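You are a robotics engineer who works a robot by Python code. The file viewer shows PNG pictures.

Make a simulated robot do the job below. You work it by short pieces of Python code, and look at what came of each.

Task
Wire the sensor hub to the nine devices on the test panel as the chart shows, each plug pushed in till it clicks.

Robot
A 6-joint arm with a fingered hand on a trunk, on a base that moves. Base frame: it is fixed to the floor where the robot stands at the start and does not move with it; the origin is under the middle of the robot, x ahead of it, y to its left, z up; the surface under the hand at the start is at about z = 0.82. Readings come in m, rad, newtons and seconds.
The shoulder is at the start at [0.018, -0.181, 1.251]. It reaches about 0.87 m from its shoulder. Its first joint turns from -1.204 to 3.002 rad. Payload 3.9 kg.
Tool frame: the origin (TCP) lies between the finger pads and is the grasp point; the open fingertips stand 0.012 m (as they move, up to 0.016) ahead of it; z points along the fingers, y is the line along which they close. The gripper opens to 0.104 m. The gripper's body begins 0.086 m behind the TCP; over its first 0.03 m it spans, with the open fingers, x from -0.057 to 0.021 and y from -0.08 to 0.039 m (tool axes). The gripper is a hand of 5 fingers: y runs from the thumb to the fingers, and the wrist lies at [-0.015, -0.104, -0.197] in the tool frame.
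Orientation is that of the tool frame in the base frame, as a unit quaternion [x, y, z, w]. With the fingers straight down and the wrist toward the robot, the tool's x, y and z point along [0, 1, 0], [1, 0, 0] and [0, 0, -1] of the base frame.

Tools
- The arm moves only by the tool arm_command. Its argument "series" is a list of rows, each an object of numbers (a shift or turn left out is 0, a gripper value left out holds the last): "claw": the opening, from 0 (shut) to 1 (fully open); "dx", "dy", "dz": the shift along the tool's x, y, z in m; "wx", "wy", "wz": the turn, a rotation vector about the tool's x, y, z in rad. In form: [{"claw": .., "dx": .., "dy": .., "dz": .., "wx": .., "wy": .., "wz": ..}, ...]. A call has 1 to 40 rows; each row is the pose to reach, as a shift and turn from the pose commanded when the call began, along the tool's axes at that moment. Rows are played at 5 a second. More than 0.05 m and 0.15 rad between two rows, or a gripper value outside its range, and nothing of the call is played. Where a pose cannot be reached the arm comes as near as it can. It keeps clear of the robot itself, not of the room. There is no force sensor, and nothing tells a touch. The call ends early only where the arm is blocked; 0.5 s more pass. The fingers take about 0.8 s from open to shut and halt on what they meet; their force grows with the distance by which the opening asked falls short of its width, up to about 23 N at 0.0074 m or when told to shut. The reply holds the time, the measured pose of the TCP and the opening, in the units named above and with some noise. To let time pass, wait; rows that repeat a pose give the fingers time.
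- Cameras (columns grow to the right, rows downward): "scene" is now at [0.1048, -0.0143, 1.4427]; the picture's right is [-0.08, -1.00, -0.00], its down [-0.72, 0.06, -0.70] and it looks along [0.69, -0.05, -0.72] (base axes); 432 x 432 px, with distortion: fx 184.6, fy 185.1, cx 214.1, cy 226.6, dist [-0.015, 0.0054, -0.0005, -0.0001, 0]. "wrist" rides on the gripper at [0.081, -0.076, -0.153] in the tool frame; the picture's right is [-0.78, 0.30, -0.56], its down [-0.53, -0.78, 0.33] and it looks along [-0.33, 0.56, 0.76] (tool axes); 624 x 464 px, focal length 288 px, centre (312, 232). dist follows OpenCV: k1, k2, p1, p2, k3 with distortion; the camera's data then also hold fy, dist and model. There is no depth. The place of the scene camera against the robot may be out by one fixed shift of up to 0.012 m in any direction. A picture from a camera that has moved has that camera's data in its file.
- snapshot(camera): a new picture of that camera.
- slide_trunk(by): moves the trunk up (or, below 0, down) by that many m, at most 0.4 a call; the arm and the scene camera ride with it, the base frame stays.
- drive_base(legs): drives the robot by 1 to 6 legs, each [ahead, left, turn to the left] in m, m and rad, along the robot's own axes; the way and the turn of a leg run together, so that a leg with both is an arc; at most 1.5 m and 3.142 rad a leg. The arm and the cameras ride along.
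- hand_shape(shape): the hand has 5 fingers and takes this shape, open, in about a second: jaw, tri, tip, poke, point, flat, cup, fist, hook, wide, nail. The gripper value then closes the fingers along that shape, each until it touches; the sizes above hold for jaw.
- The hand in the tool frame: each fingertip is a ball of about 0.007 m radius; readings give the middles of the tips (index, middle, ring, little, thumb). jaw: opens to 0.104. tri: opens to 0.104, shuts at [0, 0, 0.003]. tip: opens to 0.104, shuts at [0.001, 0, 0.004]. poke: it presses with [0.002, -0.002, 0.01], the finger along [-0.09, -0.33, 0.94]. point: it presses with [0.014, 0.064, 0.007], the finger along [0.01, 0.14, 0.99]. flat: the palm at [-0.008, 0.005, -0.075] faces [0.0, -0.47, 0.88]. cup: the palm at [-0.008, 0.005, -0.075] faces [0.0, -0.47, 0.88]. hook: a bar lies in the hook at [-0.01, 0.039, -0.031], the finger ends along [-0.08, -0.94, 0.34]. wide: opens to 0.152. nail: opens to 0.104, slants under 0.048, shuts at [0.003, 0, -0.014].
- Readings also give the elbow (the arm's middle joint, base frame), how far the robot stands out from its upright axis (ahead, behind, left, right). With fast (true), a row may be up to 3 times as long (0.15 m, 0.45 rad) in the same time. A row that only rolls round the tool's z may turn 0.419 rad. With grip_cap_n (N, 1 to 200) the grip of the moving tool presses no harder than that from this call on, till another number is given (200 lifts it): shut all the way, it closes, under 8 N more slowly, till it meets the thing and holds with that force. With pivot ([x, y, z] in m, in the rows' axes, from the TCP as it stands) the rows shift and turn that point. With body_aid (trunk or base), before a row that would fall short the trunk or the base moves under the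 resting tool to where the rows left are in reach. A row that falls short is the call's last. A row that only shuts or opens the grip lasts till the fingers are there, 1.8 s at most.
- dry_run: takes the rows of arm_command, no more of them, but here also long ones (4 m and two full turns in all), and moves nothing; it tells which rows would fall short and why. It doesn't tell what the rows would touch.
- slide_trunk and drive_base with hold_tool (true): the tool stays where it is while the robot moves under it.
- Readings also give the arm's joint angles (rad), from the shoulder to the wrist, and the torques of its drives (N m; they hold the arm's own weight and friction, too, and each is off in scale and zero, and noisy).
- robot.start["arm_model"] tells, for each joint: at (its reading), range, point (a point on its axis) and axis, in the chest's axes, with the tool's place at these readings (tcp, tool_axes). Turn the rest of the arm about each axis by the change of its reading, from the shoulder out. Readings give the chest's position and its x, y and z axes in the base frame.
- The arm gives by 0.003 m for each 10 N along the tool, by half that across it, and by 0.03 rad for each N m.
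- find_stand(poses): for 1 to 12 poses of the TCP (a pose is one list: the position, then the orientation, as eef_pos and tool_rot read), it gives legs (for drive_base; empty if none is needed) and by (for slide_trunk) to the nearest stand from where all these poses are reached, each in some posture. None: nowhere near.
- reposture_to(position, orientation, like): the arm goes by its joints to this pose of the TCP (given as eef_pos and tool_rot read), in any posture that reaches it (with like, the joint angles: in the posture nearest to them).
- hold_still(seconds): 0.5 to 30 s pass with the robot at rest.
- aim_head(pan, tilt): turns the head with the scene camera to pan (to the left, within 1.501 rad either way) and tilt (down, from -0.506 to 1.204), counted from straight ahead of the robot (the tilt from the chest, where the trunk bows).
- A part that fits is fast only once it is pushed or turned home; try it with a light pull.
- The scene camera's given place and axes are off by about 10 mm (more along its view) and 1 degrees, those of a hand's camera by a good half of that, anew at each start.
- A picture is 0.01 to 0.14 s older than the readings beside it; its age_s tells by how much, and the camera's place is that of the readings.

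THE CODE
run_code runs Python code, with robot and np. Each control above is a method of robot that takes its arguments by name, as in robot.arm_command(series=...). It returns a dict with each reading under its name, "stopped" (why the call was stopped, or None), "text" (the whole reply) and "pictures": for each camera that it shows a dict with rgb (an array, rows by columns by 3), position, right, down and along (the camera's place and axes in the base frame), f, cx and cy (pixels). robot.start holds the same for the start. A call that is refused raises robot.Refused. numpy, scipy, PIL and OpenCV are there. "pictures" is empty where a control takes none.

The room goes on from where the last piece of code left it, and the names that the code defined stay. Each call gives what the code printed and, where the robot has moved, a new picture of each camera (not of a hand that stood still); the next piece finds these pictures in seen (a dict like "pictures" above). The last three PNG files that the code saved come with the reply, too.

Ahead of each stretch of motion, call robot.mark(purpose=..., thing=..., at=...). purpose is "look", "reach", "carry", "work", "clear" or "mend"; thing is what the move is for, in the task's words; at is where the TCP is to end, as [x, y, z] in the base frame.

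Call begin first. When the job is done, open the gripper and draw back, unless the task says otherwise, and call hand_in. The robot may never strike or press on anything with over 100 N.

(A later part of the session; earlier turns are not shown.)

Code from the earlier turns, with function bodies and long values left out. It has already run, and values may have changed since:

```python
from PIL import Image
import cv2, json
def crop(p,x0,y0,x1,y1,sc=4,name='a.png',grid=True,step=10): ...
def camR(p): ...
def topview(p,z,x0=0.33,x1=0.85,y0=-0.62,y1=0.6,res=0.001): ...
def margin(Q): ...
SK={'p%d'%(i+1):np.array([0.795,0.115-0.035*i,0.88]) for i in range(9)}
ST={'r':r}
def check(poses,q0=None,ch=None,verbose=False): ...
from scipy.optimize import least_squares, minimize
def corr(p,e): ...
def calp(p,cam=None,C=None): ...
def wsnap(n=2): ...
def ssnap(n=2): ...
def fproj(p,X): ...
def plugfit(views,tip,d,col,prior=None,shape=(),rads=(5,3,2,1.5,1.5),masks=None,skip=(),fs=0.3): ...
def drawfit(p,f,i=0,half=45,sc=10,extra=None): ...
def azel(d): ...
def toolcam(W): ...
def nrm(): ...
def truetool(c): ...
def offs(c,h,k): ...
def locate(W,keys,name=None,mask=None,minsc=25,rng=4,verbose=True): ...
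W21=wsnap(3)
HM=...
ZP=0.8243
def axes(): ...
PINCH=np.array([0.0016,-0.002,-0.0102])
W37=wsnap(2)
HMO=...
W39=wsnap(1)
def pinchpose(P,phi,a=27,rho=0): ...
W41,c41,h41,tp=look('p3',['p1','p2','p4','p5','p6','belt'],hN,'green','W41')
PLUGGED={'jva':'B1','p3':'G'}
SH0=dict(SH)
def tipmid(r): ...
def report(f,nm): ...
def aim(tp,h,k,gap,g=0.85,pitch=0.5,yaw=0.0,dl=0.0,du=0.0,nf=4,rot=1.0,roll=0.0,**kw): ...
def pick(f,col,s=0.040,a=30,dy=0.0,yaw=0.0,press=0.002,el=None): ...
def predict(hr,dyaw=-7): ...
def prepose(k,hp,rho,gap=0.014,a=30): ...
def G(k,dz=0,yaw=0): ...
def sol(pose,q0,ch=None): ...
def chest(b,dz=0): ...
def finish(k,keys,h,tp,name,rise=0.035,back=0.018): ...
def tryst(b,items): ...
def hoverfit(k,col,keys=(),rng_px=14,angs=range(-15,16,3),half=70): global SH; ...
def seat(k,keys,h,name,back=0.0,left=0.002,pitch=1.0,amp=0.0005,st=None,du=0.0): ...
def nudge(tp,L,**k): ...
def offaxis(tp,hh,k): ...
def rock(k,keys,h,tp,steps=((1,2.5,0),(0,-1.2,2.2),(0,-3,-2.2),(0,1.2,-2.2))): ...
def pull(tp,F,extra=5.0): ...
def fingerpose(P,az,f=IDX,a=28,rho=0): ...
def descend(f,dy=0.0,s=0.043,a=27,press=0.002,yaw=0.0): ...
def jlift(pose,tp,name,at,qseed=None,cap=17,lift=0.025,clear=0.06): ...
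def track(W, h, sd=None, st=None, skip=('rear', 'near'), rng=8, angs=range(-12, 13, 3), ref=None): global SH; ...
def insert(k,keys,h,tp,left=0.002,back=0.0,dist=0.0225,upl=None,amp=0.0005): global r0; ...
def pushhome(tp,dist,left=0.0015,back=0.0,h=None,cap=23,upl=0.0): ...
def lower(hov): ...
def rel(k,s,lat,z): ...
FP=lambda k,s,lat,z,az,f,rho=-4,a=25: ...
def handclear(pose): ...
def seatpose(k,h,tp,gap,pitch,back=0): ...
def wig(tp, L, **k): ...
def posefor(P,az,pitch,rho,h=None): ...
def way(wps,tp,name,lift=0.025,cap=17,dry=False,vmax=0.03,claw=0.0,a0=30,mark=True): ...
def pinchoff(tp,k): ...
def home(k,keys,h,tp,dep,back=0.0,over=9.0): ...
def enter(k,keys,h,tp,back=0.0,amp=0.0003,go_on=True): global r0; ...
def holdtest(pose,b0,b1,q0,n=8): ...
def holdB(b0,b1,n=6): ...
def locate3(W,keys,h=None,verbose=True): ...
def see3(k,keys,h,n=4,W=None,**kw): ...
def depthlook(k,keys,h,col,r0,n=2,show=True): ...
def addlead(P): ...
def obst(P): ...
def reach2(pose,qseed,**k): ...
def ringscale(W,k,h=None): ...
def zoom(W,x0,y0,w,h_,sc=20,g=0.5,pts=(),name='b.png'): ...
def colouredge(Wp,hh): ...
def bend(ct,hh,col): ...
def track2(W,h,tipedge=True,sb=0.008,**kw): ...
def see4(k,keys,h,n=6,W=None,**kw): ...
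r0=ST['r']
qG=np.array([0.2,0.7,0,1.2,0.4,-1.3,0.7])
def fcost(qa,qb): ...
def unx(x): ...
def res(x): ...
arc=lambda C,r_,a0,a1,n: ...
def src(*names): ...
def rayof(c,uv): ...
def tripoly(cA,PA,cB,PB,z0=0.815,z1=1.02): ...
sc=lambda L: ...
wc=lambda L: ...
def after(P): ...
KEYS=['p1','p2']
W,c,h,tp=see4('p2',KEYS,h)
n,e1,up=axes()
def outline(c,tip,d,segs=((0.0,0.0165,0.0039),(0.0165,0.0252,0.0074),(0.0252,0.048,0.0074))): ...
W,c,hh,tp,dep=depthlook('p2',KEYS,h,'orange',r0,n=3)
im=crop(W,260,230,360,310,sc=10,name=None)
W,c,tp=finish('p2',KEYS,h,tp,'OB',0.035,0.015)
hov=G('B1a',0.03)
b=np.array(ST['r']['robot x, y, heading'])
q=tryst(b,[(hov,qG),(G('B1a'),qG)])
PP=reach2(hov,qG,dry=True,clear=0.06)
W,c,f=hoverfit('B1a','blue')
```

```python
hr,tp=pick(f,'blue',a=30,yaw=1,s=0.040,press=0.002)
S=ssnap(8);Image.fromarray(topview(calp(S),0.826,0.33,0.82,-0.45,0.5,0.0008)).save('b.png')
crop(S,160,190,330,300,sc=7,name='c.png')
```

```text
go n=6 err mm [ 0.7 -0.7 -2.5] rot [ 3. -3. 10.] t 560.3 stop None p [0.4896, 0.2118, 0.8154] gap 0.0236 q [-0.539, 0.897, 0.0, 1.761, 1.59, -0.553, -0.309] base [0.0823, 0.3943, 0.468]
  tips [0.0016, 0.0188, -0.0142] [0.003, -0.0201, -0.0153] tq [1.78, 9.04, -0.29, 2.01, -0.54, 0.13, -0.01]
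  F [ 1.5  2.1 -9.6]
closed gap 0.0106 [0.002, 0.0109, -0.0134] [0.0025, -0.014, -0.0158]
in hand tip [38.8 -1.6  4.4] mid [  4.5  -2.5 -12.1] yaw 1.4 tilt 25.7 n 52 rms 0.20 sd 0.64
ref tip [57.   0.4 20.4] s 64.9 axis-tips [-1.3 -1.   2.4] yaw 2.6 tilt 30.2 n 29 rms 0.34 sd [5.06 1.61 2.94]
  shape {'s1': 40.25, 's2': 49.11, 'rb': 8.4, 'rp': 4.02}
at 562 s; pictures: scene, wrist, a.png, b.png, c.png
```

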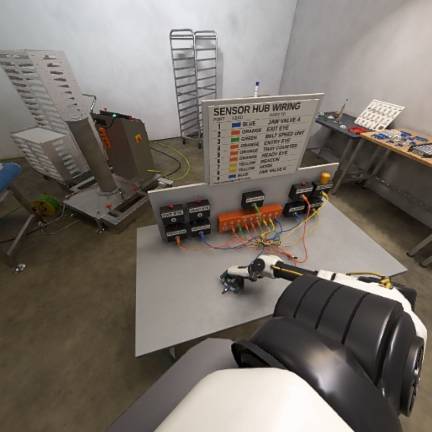

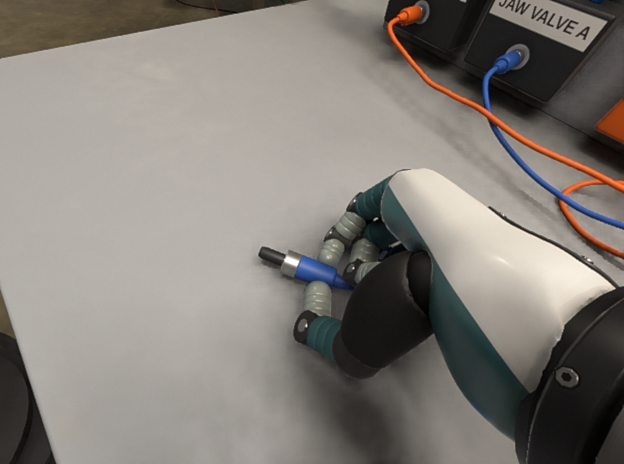

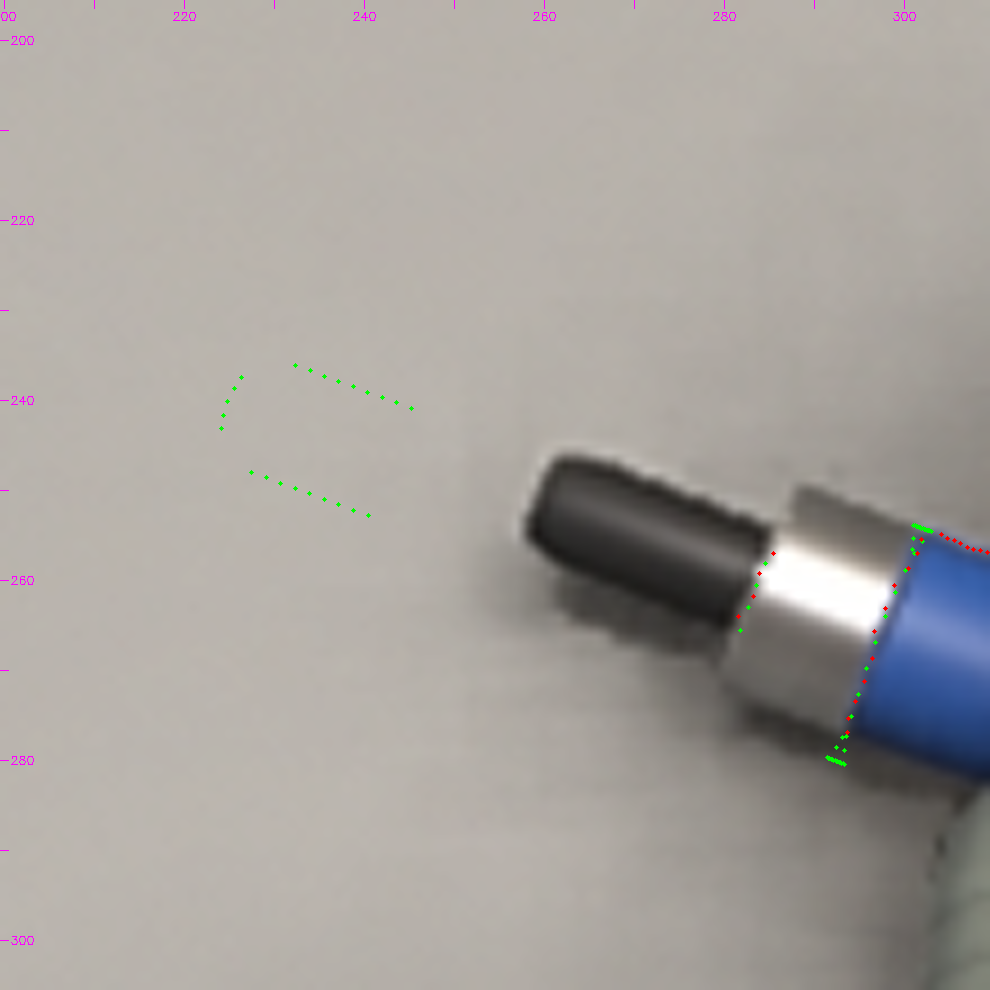

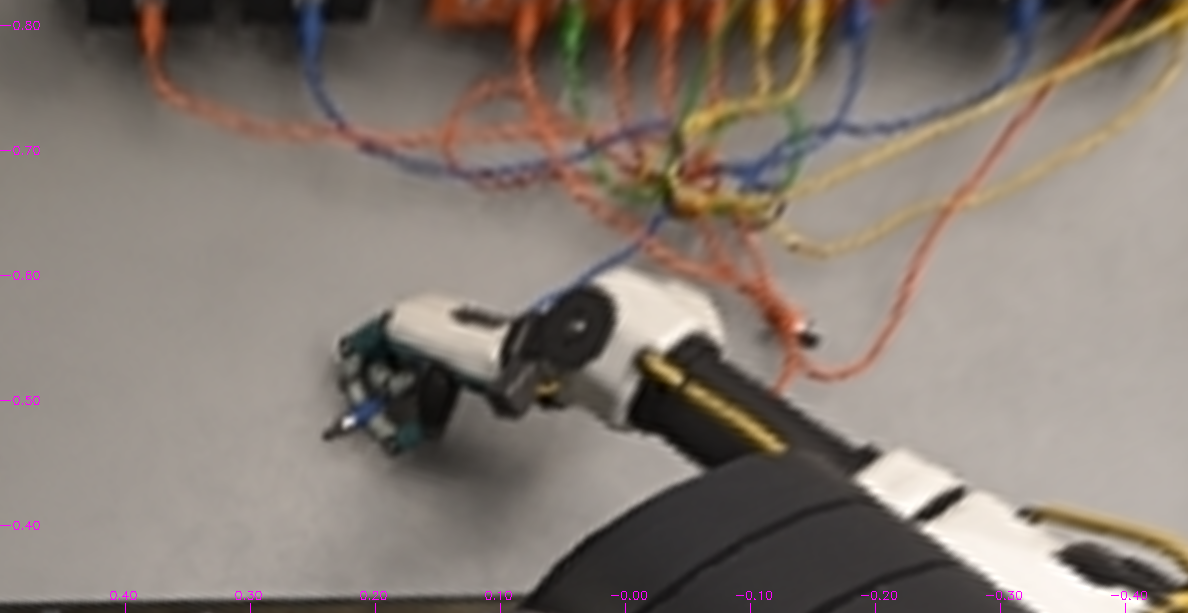

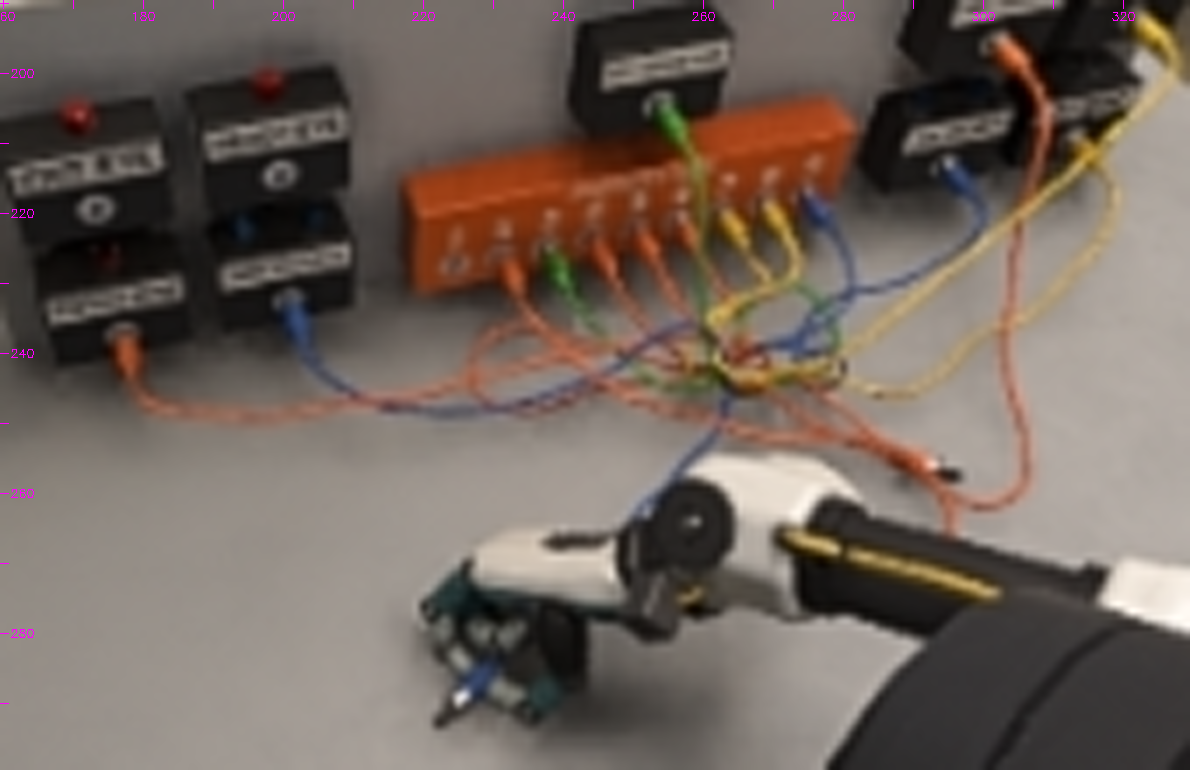

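```python
SH=dict(SH0);W=wsnap(4);c=calp(W);tp=truetool(c);ct=toolcam(W);sk=('rear','near')
upv=tp[1].T@np.array([0,0,1.]);z=ZP+0.0001-tp[0][2]
pri=lambda t,d:[((t-0.03*d)@upv-z)/0.0002,(d@upv-np.radians(0))/0.01]
t0=np.array([0.0388,-0.0016,0.0044]);d0=np.array([np.cos(np.radians(25.7)),0.0244,np.sin(np.radians(25.7))]);m0=t0-0.03*d0
def along(P):
    v=P-ct['position'];return ct['position']+v*(z-ct['position']@upv)/(v@upv)
t1,m1=along(t0),along(m0);d1=(t1-m1)/np.linalg.norm(t1-m1);print(t1*1e3,d1,np.linalg.norm(t1-m1))
g=plugfit([ct],t1,d1,'blue',prior=lambda t,d:np.array(pri(t,d))*5,rads=(2,1.5),masks=[HM],skip=sk);print(g['tip']*1e3,g['rms'])
g=plugfit([ct],g['tip'],g['d'],'blue',prior=pri,shape=('s1','s2','rb','rp'),rads=(1.5,1.5),masks=[HM],skip=sk)
g['cW']=ct;g['mid']=g['tip']-0.038*g['d'];g['fm']=tipmid(W['rd']);g['col']='blue';report(g,'ref');print({k:round(float(g['sh'][k])*1e3,2) for k in('s1','s2','rb','rp')},{k:round(float(SH0[k])*1e3,2) for k in('s1','s2','rb','rp')})
Image.fromarray(drawfit(ct,g,0,55,9)).save('a.png')
```

```text
[37.5725  0.8552  9.1164] [0.8624 0.0642 0.5022] 0.031088119189633216
[37.3056  0.8062  8.9174] 0.3937660381030564
ref tip [37.4  0.8  8.9] s 42.3 axis-tips [-1.4 -0.4  2.4] yaw 3.7 tilt 30.1 n 52 rms 0.25 sd [0.12 0.19 0.34]
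{'s1': 17.68, 's2': 26.3, 'rb': 7.55, 'rp': 4.01} {'s1': 16.53, 's2': 25.05, 'rb': 7.4, 'rp': 3.93}
at 562 s; pictures: a.png
```

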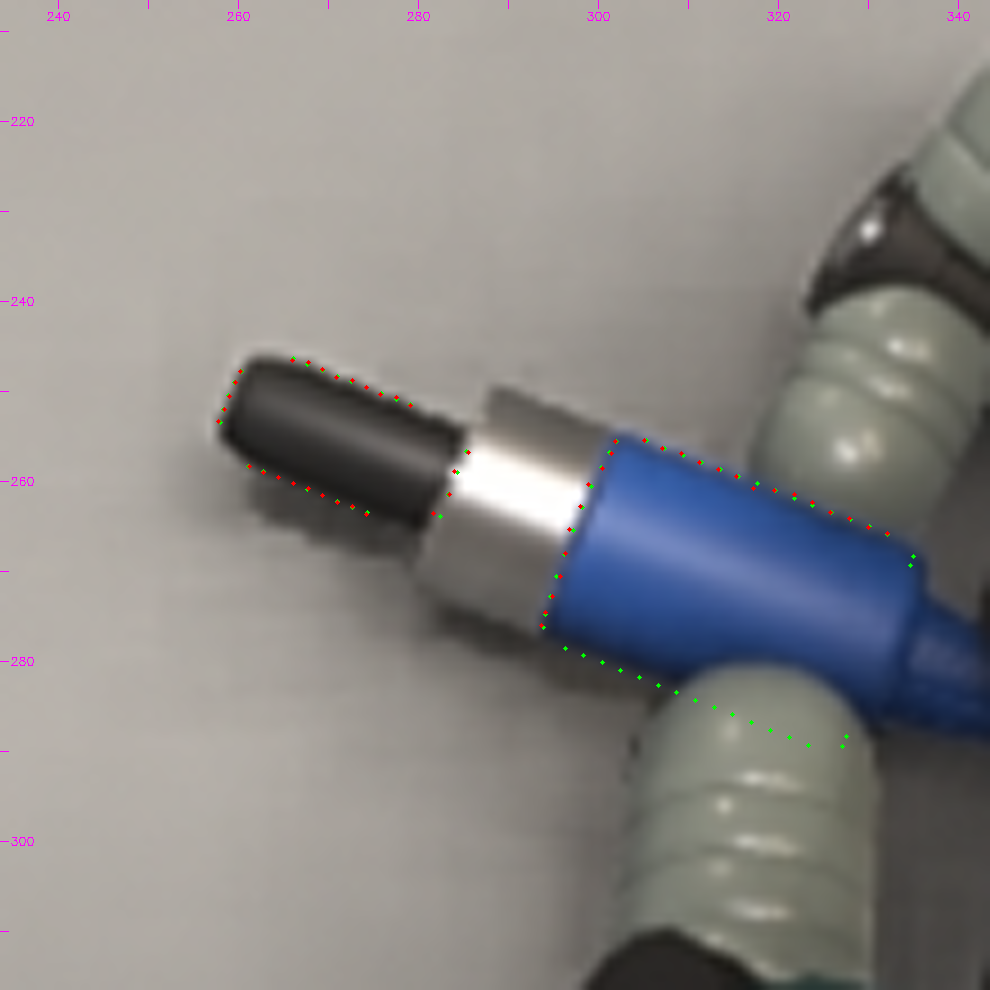

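```python
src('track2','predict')
hr=dict(g);hr['sh']={k:0.3*g['sh'][k]+0.7*SH0[k] for k in SH0}
h=track2(W,hr);print(tp[0],tp[1].T@np.array([0,0,1.]))
```

```text
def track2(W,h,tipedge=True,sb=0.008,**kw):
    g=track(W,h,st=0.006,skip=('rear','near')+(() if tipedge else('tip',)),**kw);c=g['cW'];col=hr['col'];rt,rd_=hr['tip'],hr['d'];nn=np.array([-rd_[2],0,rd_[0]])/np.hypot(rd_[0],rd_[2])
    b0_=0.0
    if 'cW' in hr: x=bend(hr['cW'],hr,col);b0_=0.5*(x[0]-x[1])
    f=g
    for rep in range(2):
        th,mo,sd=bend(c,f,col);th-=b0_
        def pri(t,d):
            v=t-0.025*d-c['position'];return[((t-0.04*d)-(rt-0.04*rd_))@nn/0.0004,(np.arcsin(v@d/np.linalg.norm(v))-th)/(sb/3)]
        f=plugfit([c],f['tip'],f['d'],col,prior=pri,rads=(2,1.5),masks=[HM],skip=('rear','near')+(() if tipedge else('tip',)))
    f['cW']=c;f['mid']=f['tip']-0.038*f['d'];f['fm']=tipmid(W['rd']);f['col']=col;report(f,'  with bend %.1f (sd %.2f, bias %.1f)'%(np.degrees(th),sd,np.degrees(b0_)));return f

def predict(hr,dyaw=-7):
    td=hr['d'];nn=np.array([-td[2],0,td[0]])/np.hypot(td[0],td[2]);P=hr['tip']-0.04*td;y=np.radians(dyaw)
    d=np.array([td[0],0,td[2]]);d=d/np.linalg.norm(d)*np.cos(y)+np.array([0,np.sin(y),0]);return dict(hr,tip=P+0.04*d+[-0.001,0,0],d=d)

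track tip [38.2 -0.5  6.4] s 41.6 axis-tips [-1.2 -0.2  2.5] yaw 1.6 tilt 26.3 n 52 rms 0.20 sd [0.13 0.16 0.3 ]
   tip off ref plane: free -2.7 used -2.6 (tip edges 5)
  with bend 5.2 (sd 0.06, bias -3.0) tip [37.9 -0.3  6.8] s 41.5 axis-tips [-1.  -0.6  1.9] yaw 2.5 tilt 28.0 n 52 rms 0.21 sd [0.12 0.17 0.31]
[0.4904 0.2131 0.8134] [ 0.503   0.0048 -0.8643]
at 562 s; pictures: none, as the robot has not moved
```

```python
hr['sh']=dict(SH0)
g2=track(W,hr,st=0.02,skip=('rear','near'));hr=dict(hr,tip=g2['tip'],d=g2['d'],mid=g2['tip']-0.038*g2['d'],cW=g2['cW'])
h=track2(W,hr)
hp=predict(hr,-1.0);pre=prepose('p1',hp,-22,0.016)
wps=[((0.525,0.215,0.885),100,0,0),((0.585,0.215,0.915),60,0,-4),((0.66,0.175,0.922),20,0,-14),(pre[0]+[-0.008,0.002,0.034],pre[1]),pre]
PP=way(wps,tp,'blue plug to port 1',lift=0.02,dry=True)
print(np.array([p+R@PINCH for p,R in PP]).round(3)[::2])
```

```text
track tip [38.6 -1.2  5.1] s 41.3 axis-tips [-1.2 -0.2  2.5] yaw 0.7 tilt 24.6 n 52 rms 0.20 sd [0.13 0.17 0.3 ]
   tip off ref plane: free -3.9 used -3.9 (tip edges 5)
track tip [38.6 -1.2  5.1] s 41.3 axis-tips [-1.1 -0.2  2.4] yaw 0.7 tilt 24.7 n 52 rms 0.20 sd [0.13 0.16 0.3 ]
   tip off ref plane: free -0.0 used -0.0 (tip edges 5)
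  with bend 1.7 (sd 0.06, bias 0.3) tip [38.6 -1.2  5.1] s 41.3 axis-tips [-1.1 -0.3  2.3] yaw 0.9 tilt 24.9 n 52 rms 0.20 sd [0.11 0.16 0.29]
27 {'ok': True, 'marg': np.float64(-0.02), 'step': np.float64(0.18), 'arm': np.float64(0.056), 'hand': np.float64(0.026), 'q': array([ 0.43,  0.24,  0.  ,  0.71, -0.95, -1.3 ,  2.36])} q2max 1.16
[[0.491 0.208 0.838]
 [0.488 0.219 0.88 ]
 [0.503 0.219 0.888]
 [0.519 0.213 0.886]
 [0.528 0.216 0.883]
 [0.536 0.228 0.892]
 [0.56  0.227 0.906]
 [0.59  0.212 0.914]
 [0.618 0.194 0.918]
 [0.644 0.18  0.92 ]
 [0.671 0.171 0.922]
 [0.704 0.152 0.918]
 [0.726 0.131 0.893]
 [0.732 0.131 0.865]]
at 562 s; pictures: none, as the robot has not moved
```

```python
q=np.array(ST['r']['joint angles'])
for wps in [[((0.545,0.215,0.875),108,0,2),((0.61,0.215,0.912),66,0,0),((0.665,0.175,0.922),22,0,-14)],
            [((0.54,0.22,0.87),108,0,4),((0.60,0.22,0.908),68,0,3),((0.66,0.18,0.922),22,0,-12)]]:
    for w in wps:
        qq,ok=sol(pinchpose(w[0],w[1],30+w[2],w[3]),q);print(w,ok,round(margin(qq),2),qq.round(2))
    PP=way(wps+[(pre[0]+[-0.008,0.002,0.034],pre[1]),pre],tp,'blue plug to port 1',lift=0.015,dry=True)
print(np.array([p+R@PINCH for p,R in PP]).round(3)[::2])
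```

```text
((0.545, 0.215, 0.875), 108, 0, 2) True 0.18 [-0.53  0.95  0.    1.87  1.14 -0.48  0.39]
((0.61, 0.215, 0.912), 66, 0, 0) True 0.49 [-0.4   0.64  0.    1.92  0.07 -0.79  1.51]
((0.665, 0.175, 0.922), 22, 0, -14) True 0.68 [-0.05  0.28  0.    1.59 -0.71 -1.22  1.99]
26 {'ok': True, 'marg': np.float64(0.14), 'step': np.float64(0.16), 'arm': np.float64(0.056), 'hand': np.float64(0.026), 'q': array([ 0.43,  0.24,  0.  ,  0.71, -0.95, -1.3 ,  2.36])} q2max 1.06
((0.54, 0.22, 0.87), 108, 0, 4) True 0.24 [-0.51  0.91  0.    1.87  1.11 -0.54  0.4 ]
((0.6, 0.22, 0.908), 68, 0, 3) True 0.5 [-0.41  0.66  0.    1.94  0.16 -0.8   1.47]
((0.66, 0.18, 0.922), 22, 0, -12) True 0.67 [-0.06  0.27  0.    1.63 -0.68 -1.24  1.97]
26 {'ok': True, 'marg': np.float64(0.16), 'step': np.float64(0.17), 'arm': np.float64(0.056), 'hand': np.float64(0.026), 'q': array([ 0.43,  0.24,  0.  ,  0.71, -0.95, -1.3 ,  2.36])} q2max 1.05
[[0.491 0.209 0.838]
 [0.504 0.219 0.87 ]
 [0.538 0.219 0.868]
 [0.562 0.221 0.869]
 [0.576 0.224 0.881]
 [0.59  0.224 0.897]
 [0.608 0.216 0.91 ]
 [0.626 0.203 0.918]
 [0.642 0.19  0.921]
 [0.661 0.18  0.921]
 [0.691 0.161 0.918]
 [0.717 0.138 0.908]
 [0.73  0.131 0.875]]
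at 562 s; pictures: none, as the robot has not moved
```

```python
wps=[((0.54,0.22,0.873),108,0,4),((0.60,0.22,0.908),68,0,3),((0.66,0.18,0.922),22,0,-12),(pre[0]+[-0.008,0.002,0.034],pre[1]),pre]
r=way(wps,tp,'blue plug to port 1',lift=0.015)
KEYS=['p1']
W,c,h,tp=see4('p1',KEYS,hp)
```

```text
26 {'ok': True, 'marg': np.float64(0.16), 'step': np.float64(0.17), 'arm': np.float64(0.056), 'hand': np.float64(0.026), 'q': array([ 0.43,  0.24,  0.  ,  0.71, -0.95, -1.3 ,  2.36])} q2max 1.05
go n=26 err mm [1.4 3.6 0.9] rot [3. 7. 3.] t 568.0 stop None p [0.733, 0.1219, 0.8559] gap 0.0092 q [0.403, 0.237, 0.0, 0.759, -0.939, -1.318, 2.342] base [0.0823, 0.3944, 0.47]
track tip [39.4 -1.6  4.1] s 40.7 axis-tips [-0.9 -0.8  2.1] yaw 1.0 tilt 23.0 n 52 rms 0.26 sd [0.14 0.18 0.32]
   tip off ref plane: free -1.3 used -1.3 (tip edges 5)
  with bend 3.0 (sd 0.08, bias 0.3) tip [38.8 -1.   5.2] s 40.8 axis-tips [-0.7 -1.2  1.5] yaw 2.3 tilt 25.6 n 52 rms 0.31 sd [0.12 0.16 0.31]
rings {'p1': 0.0} e [-1.1  2.3 -0.4 -0.8 -0.4 -0.2] sd z 2.0
tip vs p1: gap 15.2 left -5.2 up -2.2 | axis yaw -3.4 pitch 0.5
at 568 s; pictures: scene, wrist, a.png
```

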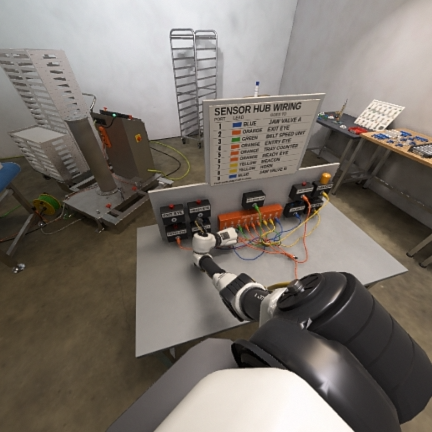

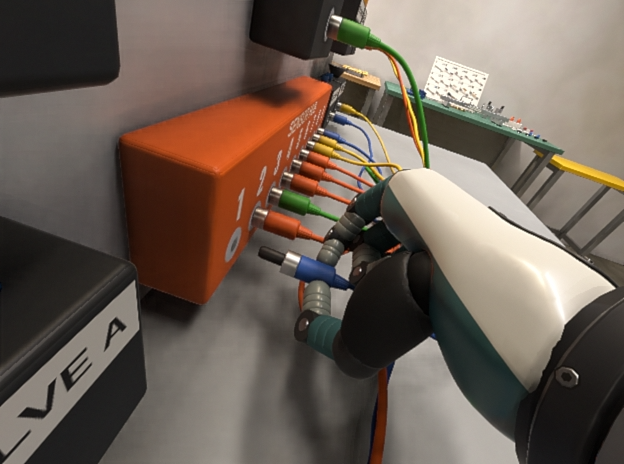

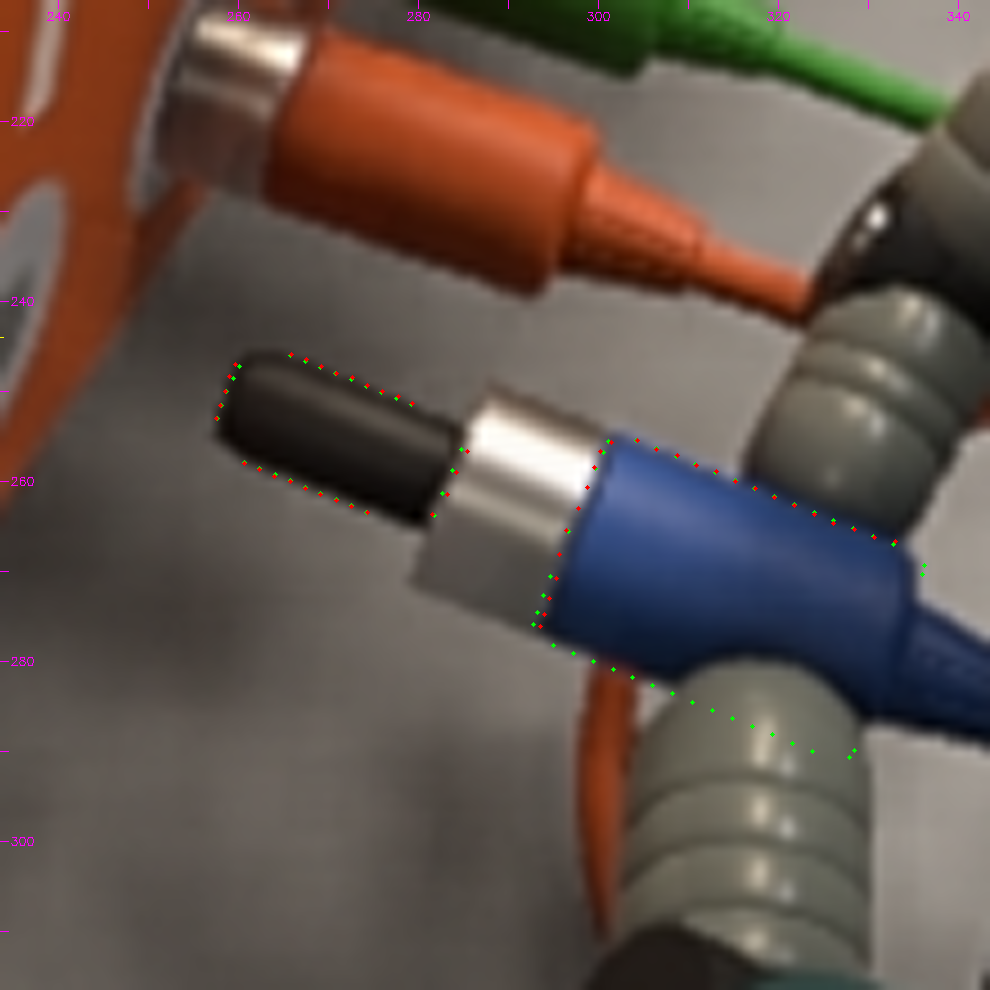

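```python
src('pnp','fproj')
n,e1,up=axes()
for k,v in list(globals().items()):
    if isinstance(v,dict) and 'rgb' in v and 'dist' not in v and 'rd' in v and k[0]=='W':
        cc_=calp(v);X=(SK['p1']-cc_['position'])@camR(cc_)
        if X[2]<0.05: continue
        U=fproj(cc_,np.array([SK['p1']+0.02*e1,SK['p4']+0.04*up]));dist=np.linalg.norm(X)
        if (U>5).all() and (U[:,0]<620).all() and (U[:,1]<460).all() and dist<0.4: print(k,round(dist,3),'cos %.2f'%((SK['p1']-cc_['position'])@n/dist),U.round(0).ravel(),v['rd']['time_s'])
```

```text
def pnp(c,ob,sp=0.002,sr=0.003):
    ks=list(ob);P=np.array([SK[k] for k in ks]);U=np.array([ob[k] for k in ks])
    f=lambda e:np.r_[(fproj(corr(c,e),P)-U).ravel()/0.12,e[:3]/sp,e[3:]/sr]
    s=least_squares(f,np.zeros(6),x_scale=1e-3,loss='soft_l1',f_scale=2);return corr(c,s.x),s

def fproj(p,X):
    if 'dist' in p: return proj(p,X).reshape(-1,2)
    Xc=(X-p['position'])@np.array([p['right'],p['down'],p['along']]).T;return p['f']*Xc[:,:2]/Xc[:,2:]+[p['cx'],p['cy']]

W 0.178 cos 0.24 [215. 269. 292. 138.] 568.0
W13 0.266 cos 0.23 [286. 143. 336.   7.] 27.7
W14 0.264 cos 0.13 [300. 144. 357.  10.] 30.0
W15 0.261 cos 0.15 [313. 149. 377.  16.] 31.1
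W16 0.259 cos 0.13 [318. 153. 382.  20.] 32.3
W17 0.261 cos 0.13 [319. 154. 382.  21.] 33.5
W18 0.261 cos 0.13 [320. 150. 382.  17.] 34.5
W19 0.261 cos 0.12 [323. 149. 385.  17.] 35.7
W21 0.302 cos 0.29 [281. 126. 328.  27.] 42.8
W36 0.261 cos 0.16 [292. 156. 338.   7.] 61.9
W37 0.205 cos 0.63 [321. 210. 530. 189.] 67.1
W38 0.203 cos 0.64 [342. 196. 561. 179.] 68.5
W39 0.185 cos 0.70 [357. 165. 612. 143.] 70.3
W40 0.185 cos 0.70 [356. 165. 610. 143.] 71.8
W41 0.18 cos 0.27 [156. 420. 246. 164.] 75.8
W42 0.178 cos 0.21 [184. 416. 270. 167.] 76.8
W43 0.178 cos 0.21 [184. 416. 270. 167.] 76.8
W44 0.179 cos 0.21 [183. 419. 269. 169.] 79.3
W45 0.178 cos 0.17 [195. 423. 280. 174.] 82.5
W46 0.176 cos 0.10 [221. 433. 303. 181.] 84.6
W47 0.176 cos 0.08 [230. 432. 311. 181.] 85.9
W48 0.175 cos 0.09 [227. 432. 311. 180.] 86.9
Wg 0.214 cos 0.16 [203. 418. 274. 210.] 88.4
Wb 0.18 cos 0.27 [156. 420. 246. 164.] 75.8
at 568 s; pictures: none, as the robot has not moved
```

```python
def ortho(c,O,a0,a1,b0,b1,res=0.00025,off=0.0):
    n,e1,up=axes();A=np.arange(a1,a0,-res);B=np.arange(b1,b0,-res);AA,BB=np.meshgrid(A,B);X=O+off*n+AA.reshape(-1,1)*e1+BB.reshape(-1,1)*up
    U=fproj(c,X).astype(np.float32);return cv2.remap(c['rgb'].astype(np.float32),U[:,0].reshape(AA.shape),U[:,1].reshape(AA.shape),cv2.INTER_CUBIC),AA,BB
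def locall(W,keys):
    sv=dict(PLUGGED);PLUGGED.clear()
    try: return locate(W,keys,mask=HMO)
    finally: PLUGGED.update(sv)
ks=['p1','p2','p3','p4','p5'];TV=[locall(v,ks) for v in(W37,W39,W41,W21)]
W=wsnap(8);c=locate3(W,KEYS,h)
ims=[ortho(v,SK['p1'],-0.165,0.035,-0.03,0.065)[0] for v in TV+[c]]
Image.fromarray(np.clip(np.vstack([np.hstack(ims[:2]),np.hstack(ims[2:4]),np.hstack([ims[4],ims[4]*0])]),0,255).astype(np.uint8)).save('a.png')
```

```text
NO RINGS
rings {'p1': 0.08, 'p2': 0.12, 'p4': 0.05, 'p5': 0.03} e [ 0.2  0.2  1.  -0.1 -0.1  0.2]
rings {'p1': 0.01, 'p2': 0.02, 'p3': 0.07, 'p4': 0.08, 'p5': 0.02} e [ 0.2 -0.9  0.8 -0.5  0.4  1.3]
rings {'p1': 0.02, 'p2': 0.02, 'p3': 0.04, 'p4': 0.07, 'p5': 0.09} e [ 0.2 -0.1  0.2 -1.2  0.1  0.7]
rings {'p1': 0.0} e [-1.1  2.3 -0.4 -0.8 -0.4 -0.2] sd z 2.0
at 568 s; pictures: a.png
```

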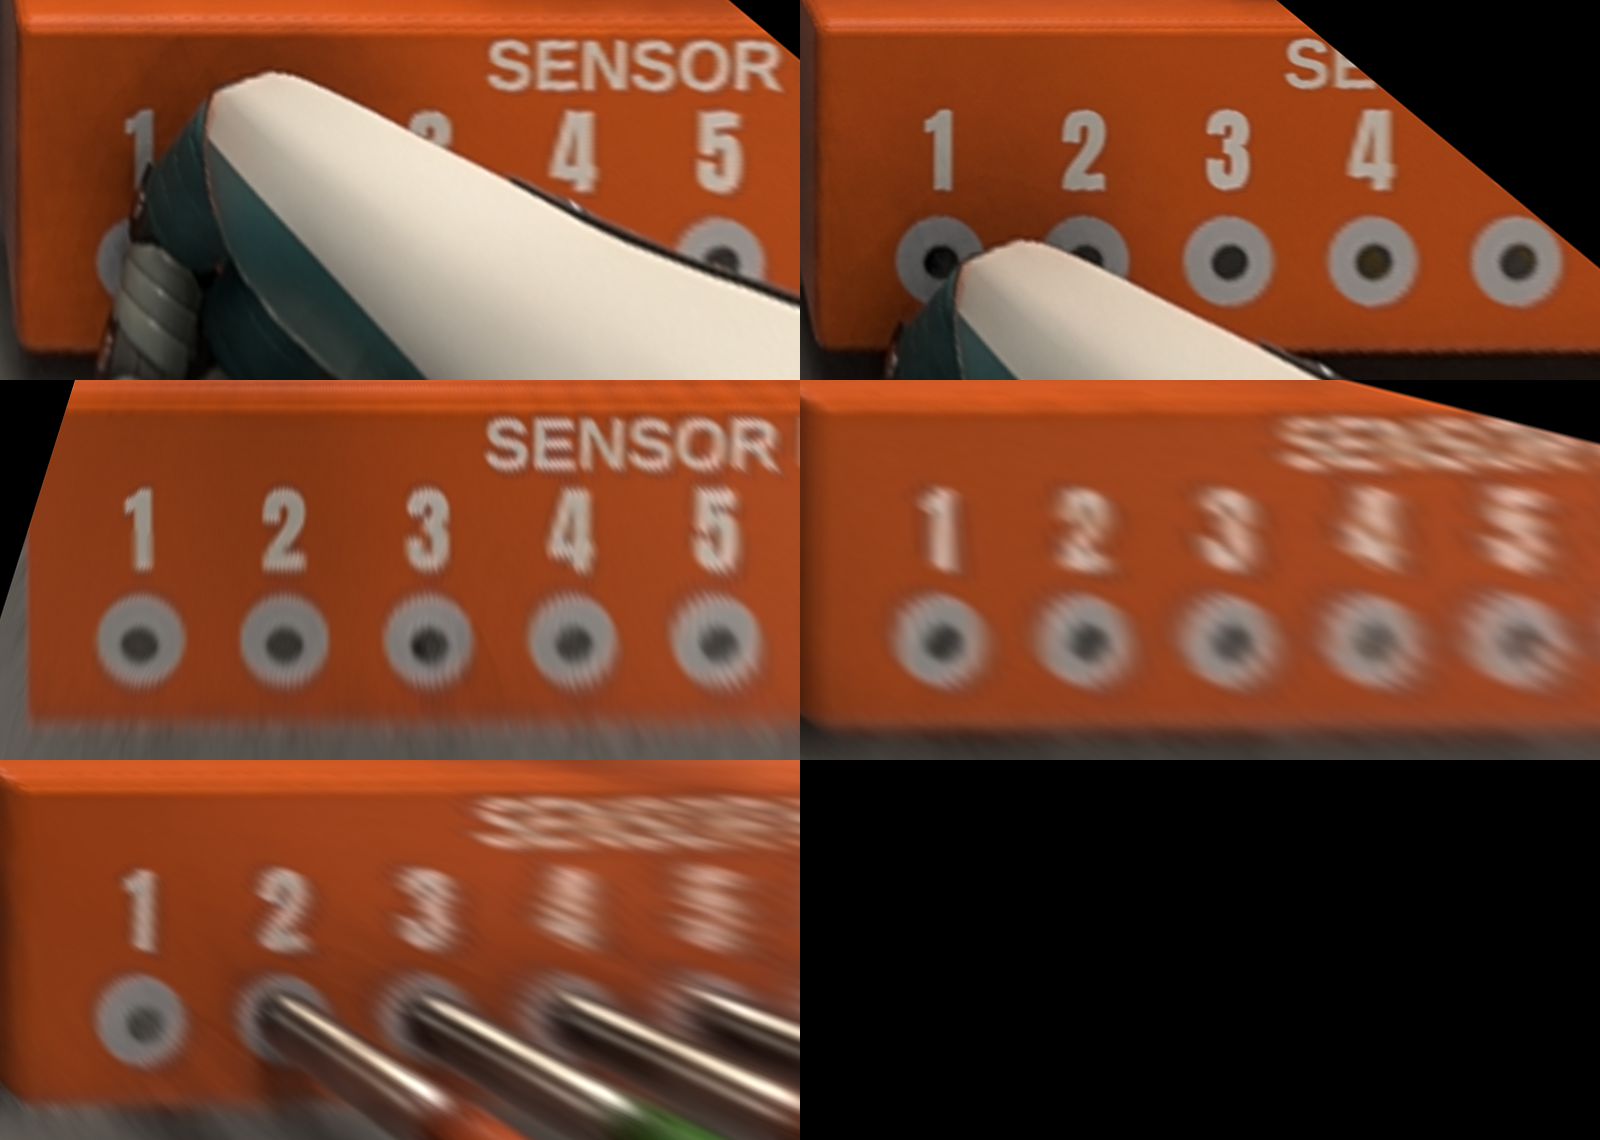

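```python
def digcent(c,k,off=0.0,O=None):
    n,e1,up=axes();O=SK[k]+0.0275*up if O is None else O
    for rep in range(2):
        im,AA,BB=ortho(c,O,-0.016,0.016,-0.0128,0.0128,res=0.0002,off=off);w=im@np.array([-0.15,0.5,0.6]);side=np.abs(AA)>0.0135
        bg=np.median(w[side]);w=np.maximum(w-bg-0.12*(np.percentile(w,97)-bg),0);O=O+((w*AA).sum()*e1+(w*BB).sum()*up*(rep==1))/w.sum()
    return O+off*n
for nm,v in zip(('W39','W41','W21','now'),TV[1:]+[c]):
    print(nm,[((digcent(v,k)-SK[k])@np.array([e1,up]).T*1e3).round(2).tolist() for k in ks])
```

```text
W39 [[-0.37, 28.46], [-0.03, 27.75], [-0.3, 27.58], [-0.24, 27.68], [17.41, 22.31]]
W41 [[-0.36, 28.4], [0.02, 27.6], [-0.27, 27.82], [-0.2, 27.65], [0.03, 27.8]]
W21 [[-0.4, 28.06], [0.03, 27.6], [-0.37, 27.56], [-0.3, 28.09], [-0.06, 27.89]]
now [[-0.56, 28.16], [0.11, 27.94], [-0.05, 28.09], [0.44, 28.6], [1.27, 28.5]]
at 568 s; pictures: none, as the robot has not moved
```

```python
DIG={k:SK[k]+1e-3*(a*e1+b*up) for k,(a,b) in zip(ks,[(-0.37,28.35),(0,27.67),(-0.3,27.65),(-0.24,27.75),(0,27.85)])}
_l3=locate3 if '_l3' not in globals() else _l3
def pnp2(c,P,U,sg,sp=0.002,sr=0.003):
    f=lambda e:np.r_[((fproj(corr(c,e),P)-U)/sg[:,None]).ravel(),e[:3]/sp,e[3:]/sr]
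    s=least_squares(f,np.zeros(6),x_scale=1e-3,loss='soft_l1',f_scale=2);return corr(c,s.x),s
EXTRA=[lambda c:[(DIG[k],fproj(c,digcent(c,k)[None])[0],0.15) for k in ks[:4]]]
def locate3(W,keys,h=None,verbose=True):
    c=_l3(W,keys,h,verbose);ob=c['ob']
    if not EXTRA[0]: return c
    for rep in range(2):
        L=[(SK[k],ob[k],0.1) for k in ob]+EXTRA[0](c);P=np.array([x[0] for x in L]);U=np.array([x[1] for x in L]);sg=np.array([x[2] for x in L])
        c,s=pnp2(calp(W),P,U,sg)
    c['ob']=ob;c['cov']=np.linalg.inv(s.jac.T@s.jac)
    if verbose: print(' +marks',np.linalg.norm(fproj(c,P)-U,axis=1).round(2),'e',(s.x*1e3).round(1),'sd z %.1f'%(np.sqrt(c['cov'][2,2])*1e3))
    return c
W,c,h,tp=see4('p1',KEYS,h,W=W)
```

```text
track tip [39.4 -1.6  4.1] s 40.7 axis-tips [-0.9 -0.8  2.1] yaw 1.0 tilt 23.0 n 52 rms 0.26 sd [0.14 0.18 0.32]
   tip off ref plane: free -1.3 used -1.3 (tip edges 5)
  with bend 3.4 (sd 0.08, bias 0.3) tip [38.8 -0.9  5.3] s 40.8 axis-tips [-0.6 -1.2  1.5] yaw 2.4 tilt 25.9 n 52 rms 0.32 sd [0.12 0.16 0.31]
rings {'p1': 0.0} e [-1.1  2.3 -0.4 -0.8 -0.4 -0.2] sd z 2.0
 +marks [0.03 0.12 0.04 0.04 0.08] e [-1.3  1.5 -0.  -5.4  0.3 -0.4] sd z 0.4
tip vs p1: gap 15.2 left -5.5 up -2.5 | axis yaw -3.8 pitch 0.2
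at 568 s; pictures: a.png
```

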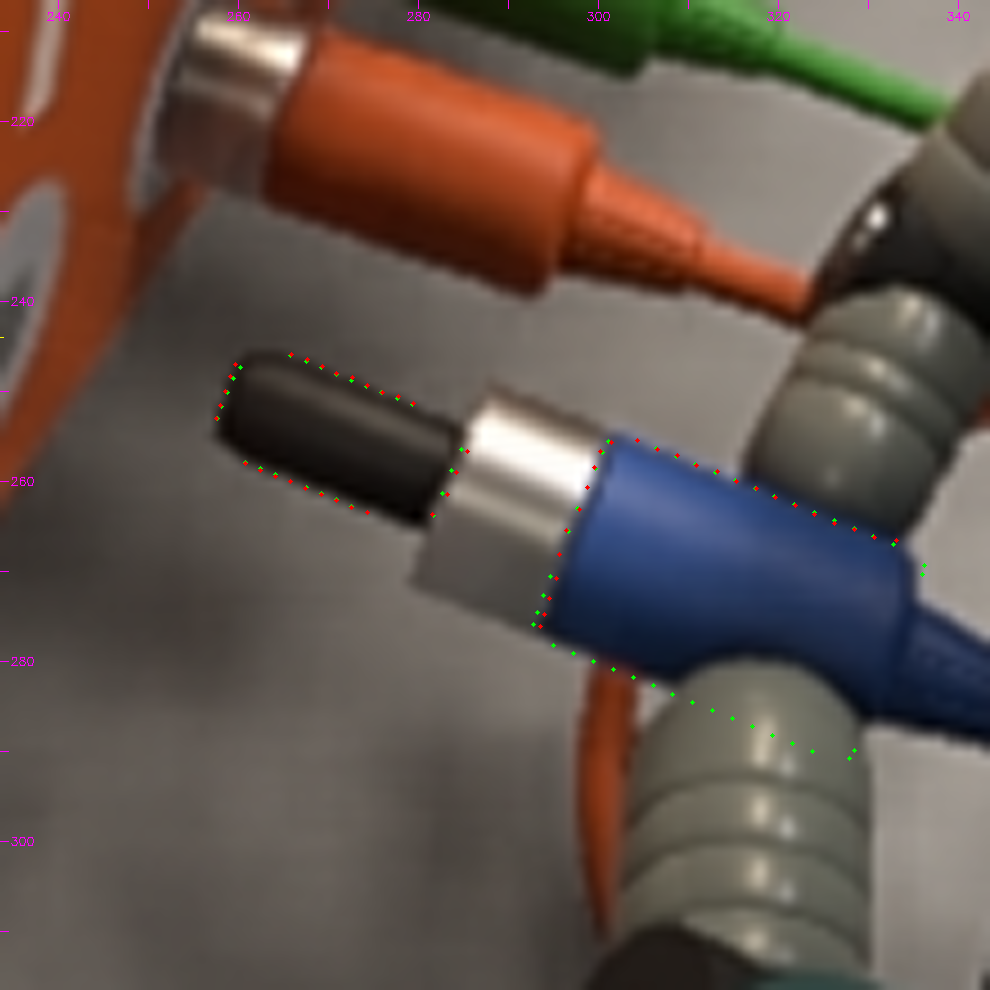

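```python
def blend(W,h,w=0.5,**kw):
    g=track(W,h,st=0.006,skip=('rear','near'),**kw);f=dict(h);f['tip']=w*g['tip']+(1-w)*h['tip'];d=w*g['d']+(1-w)*h['d'];f['d']=d/np.linalg.norm(d);f['mid']=f['tip']-0.038*f['d'];return f
h=blend(W,h);offs(c,h,'p1')
robot.mark(purpose='work',thing='blue plug into port 1',at=(tp[0]+0.031*nrm()).tolist())
r=aim(tp,h,'p1',0.004,g=0.97,pitch=0.5,yaw=-1.5)
W,c,h,tp=see4('p1',KEYS,h);h=blend(W,h);offs(c,h,'p1');print(pinchoff(tp,'p1'))
```

```text
track tip [39.4 -1.6  4.1] s 40.7 axis-tips [-0.9 -0.8  2.1] yaw 1.0 tilt 23.0 n 52 rms 0.26 sd [0.14 0.18 0.32]
   tip off ref plane: free -1.3 used -1.3 (tip edges 5)
tip vs p1: gap 15.1 left -4.9 up -2.0 | axis yaw -2.6 pitch 1.3
min hand clear 0.015 seated -0.009
go n=5 err mm [ 0.6 -2.  -0.3] rot [ 3. -1. -4.] t 569.1 stop None p [0.7446, 0.1276, 0.8564] gap 0.0092 q [0.45, 0.237, 0.0, 0.698, -0.946, -1.295, 2.337] base [0.0823, 0.3944, 0.47]
  tips [0.002, 0.0109, -0.0134] [0.0035, -0.0138, -0.0145]
track tip [39.2 -1.4  4.4] s 40.7 axis-tips [-0.9 -0.8  2.2] yaw 1.2 tilt 23.4 n 52 rms 0.22 sd [0.14 0.17 0.31]
   tip off ref plane: free -0.9 used -0.9 (tip edges 5)
  with bend 1.2 (sd 0.08, bias 0.3) tip [39.1 -1.3  4.6] s 40.7 axis-tips [-0.9 -0.9  2. ] yaw 1.5 tilt 24.0 n 52 rms 0.22 sd [0.11 0.16 0.3 ]
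rings {'p1': 0.0} e [ 0.7 -0.1  0.1  0.1  0.3 -0. ] sd z 2.0
 +marks [0.01 0.15 0.42 0.29 0.1 ] e [ 0.2 -0.5  1.4 -2.6  1.5  1.2] sd z 0.5
tip vs p1: gap 3.9 left -0.4 up 0.5 | axis yaw -1.5 pitch 1.0
track tip [39.2 -1.4  4.4] s 40.7 axis-tips [-0.9 -0.8  2.2] yaw 1.2 tilt 23.4 n 52 rms 0.22 sd [0.14 0.17 0.31]
   tip off ref plane: free -0.9 used -0.9 (tip edges 5)
tip vs p1: gap 3.9 left -0.3 up 0.6 | axis yaw -1.2 pitch 1.2
[-44.8883  -0.6235  -1.0202]
at 569 s; pictures: scene, wrist, a.png
```

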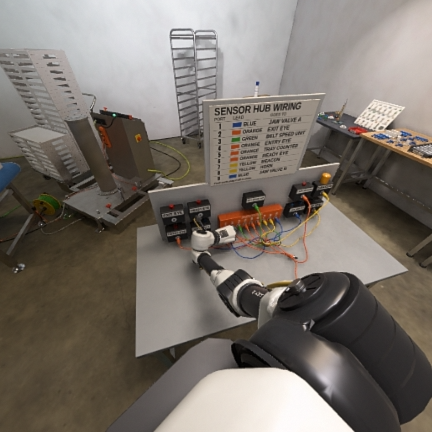

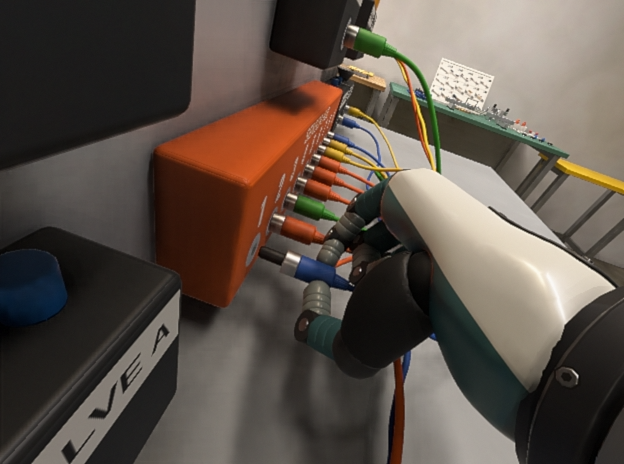

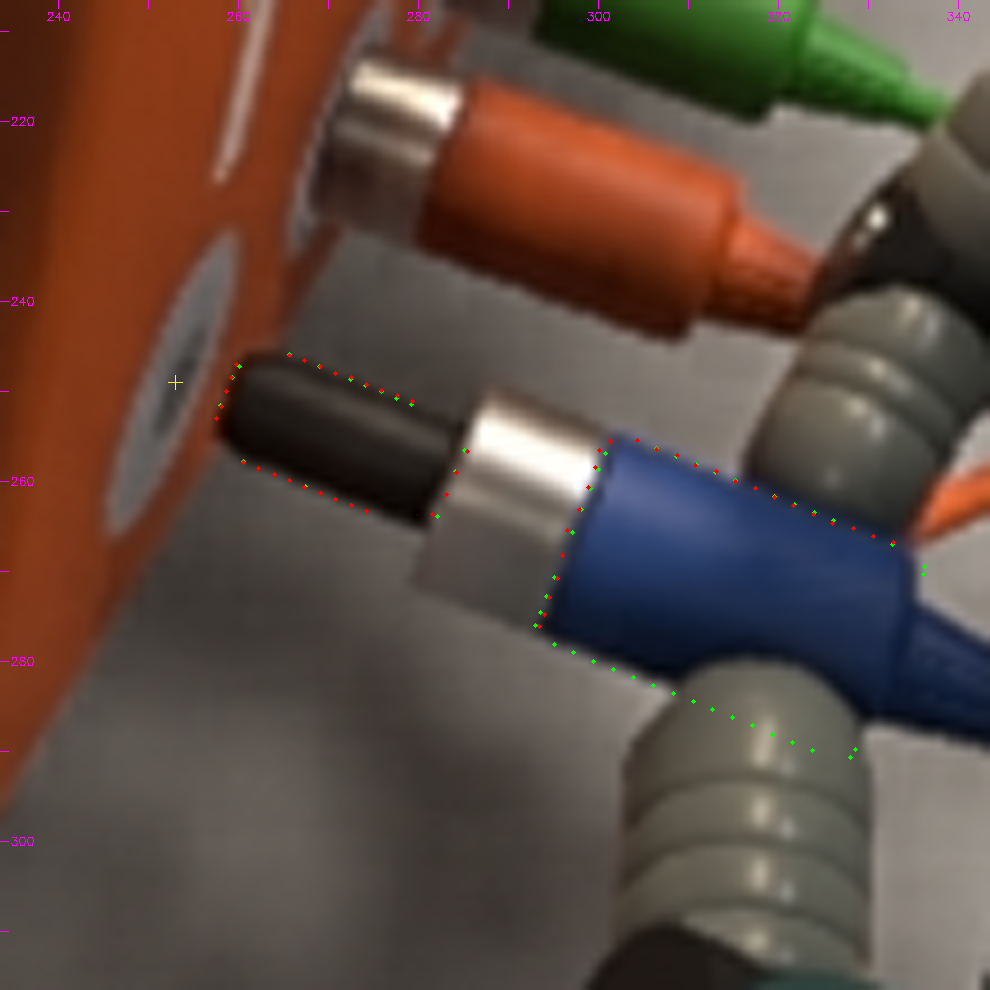

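```python
for bk in(0,3,5,6,7): 
    sp=seatpose('p1',h,tp,-0.018,0,bk);print(bk,handclear(sp),check([sp]))
print(handclear(tp),(SK['p1']-c['position'])@n)
```

```text
0 [-0.007  0.051  0.032  0.02   0.033  0.022  0.031  0.03 ] {'ok': True, 'marg': np.float64(0.14), 'step': np.float64(0.21), 'arm': np.float64(0.062), 'hand': np.float64(-0.007), 'q': array([ 0.57,  0.26,  0.  ,  0.49, -0.97, -1.2 ,  2.37])}
3 [0.002 0.057 0.035 0.021 0.032 0.024 0.033 0.033] {'ok': True, 'marg': np.float64(0.19), 'step': np.float64(0.16), 'arm': np.float64(0.056), 'hand': np.float64(0.002), 'q': array([ 0.53,  0.26,  0.  ,  0.54, -0.99, -1.18,  2.41])}
5 [0.008 0.059 0.038 0.021 0.031 0.026 0.034 0.034] {'ok': True, 'marg': np.float64(0.22), 'step': np.float64(0.13), 'arm': np.float64(0.053), 'hand': np.float64(0.008), 'q': array([ 0.5 ,  0.26,  0.  ,  0.57, -1.  , -1.16,  2.43])}
6 [0.011 0.06  0.039 0.021 0.031 0.027 0.035 0.035] {'ok': True, 'marg': np.float64(0.23), 'step': np.float64(0.14), 'arm': np.float64(0.051), 'hand': np.float64(0.011), 'q': array([ 0.49,  0.26,  0.  ,  0.58, -1.01, -1.16,  2.45])}
7 [0.014 0.06  0.04  0.021 0.031 0.027 0.036 0.036] {'ok': True, 'marg': np.float64(0.24), 'step': np.float64(0.15), 'arm': np.float64(0.049), 'hand': np.float64(0.014), 'q': array([ 0.48,  0.26,  0.  ,  0.59, -1.02, -1.15,  2.47])}
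[0.015 0.069 0.054 0.025 0.053 0.044 0.051 0.051] 0.03107201440071542
at 569 s; pictures: none, as the robot has not moved
```

```python
W,c,tp,dep=enter('p1',KEYS,h,tp,back=5.0,go_on=False);print(pinchoff(tp,'p1'))
def showaxis(W,c,k,dep,name='b.png'):
    n=nrm();im=crop(W,245,225,355,305,sc=10,name=None)
    for u in outline(c,SK[k]+dep*n,n): cv2.circle(im,(int((u[0]-245+.5)*10),int((u[1]-225+.5)*10)),2,(0,255,255),-1)
    Image.fromarray(im).save(name)
showaxis(W,c,'p1',dep,'a.png')
```

```text
{'ok': True, 'marg': np.float64(0.24), 'step': np.float64(0.11), 'arm': np.float64(0.059), 'hand': np.float64(0.006), 'q': array([ 0.5 ,  0.25,  0.  ,  0.59, -0.95, -1.25,  2.37])} {'ok': True, 'marg': np.float64(0.22), 'step': np.float64(0.13), 'arm': np.float64(0.053), 'hand': np.float64(0.008), 'q': array([ 0.5 ,  0.26,  0.  ,  0.57, -1.  , -1.16,  2.43])}
go n=6 err mm [ 2.3 -0.7 -1.6] rot [ 5. -1. -1.] t 570.8 stop None p [0.7514, 0.1265, 0.8575] gap 0.0095 q [0.482, 0.239, 0.0, 0.641, -0.955, -1.274, 2.354] base [0.0822, 0.3943, 0.468]
  tips [0.002, 0.0109, -0.0134] [0.0017, -0.0134, -0.016]
NO RINGS
depth 0.6 | slip 1.4 yaw -2.2 | tip left -1.2 up -1.1 | rms 0.25 rings [] | F [3.5 3.1 2.1]
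NOT IN
[-40.0954  -2.6765  -1.8837]
at 571 s; pictures: scene, wrist, a.png
```

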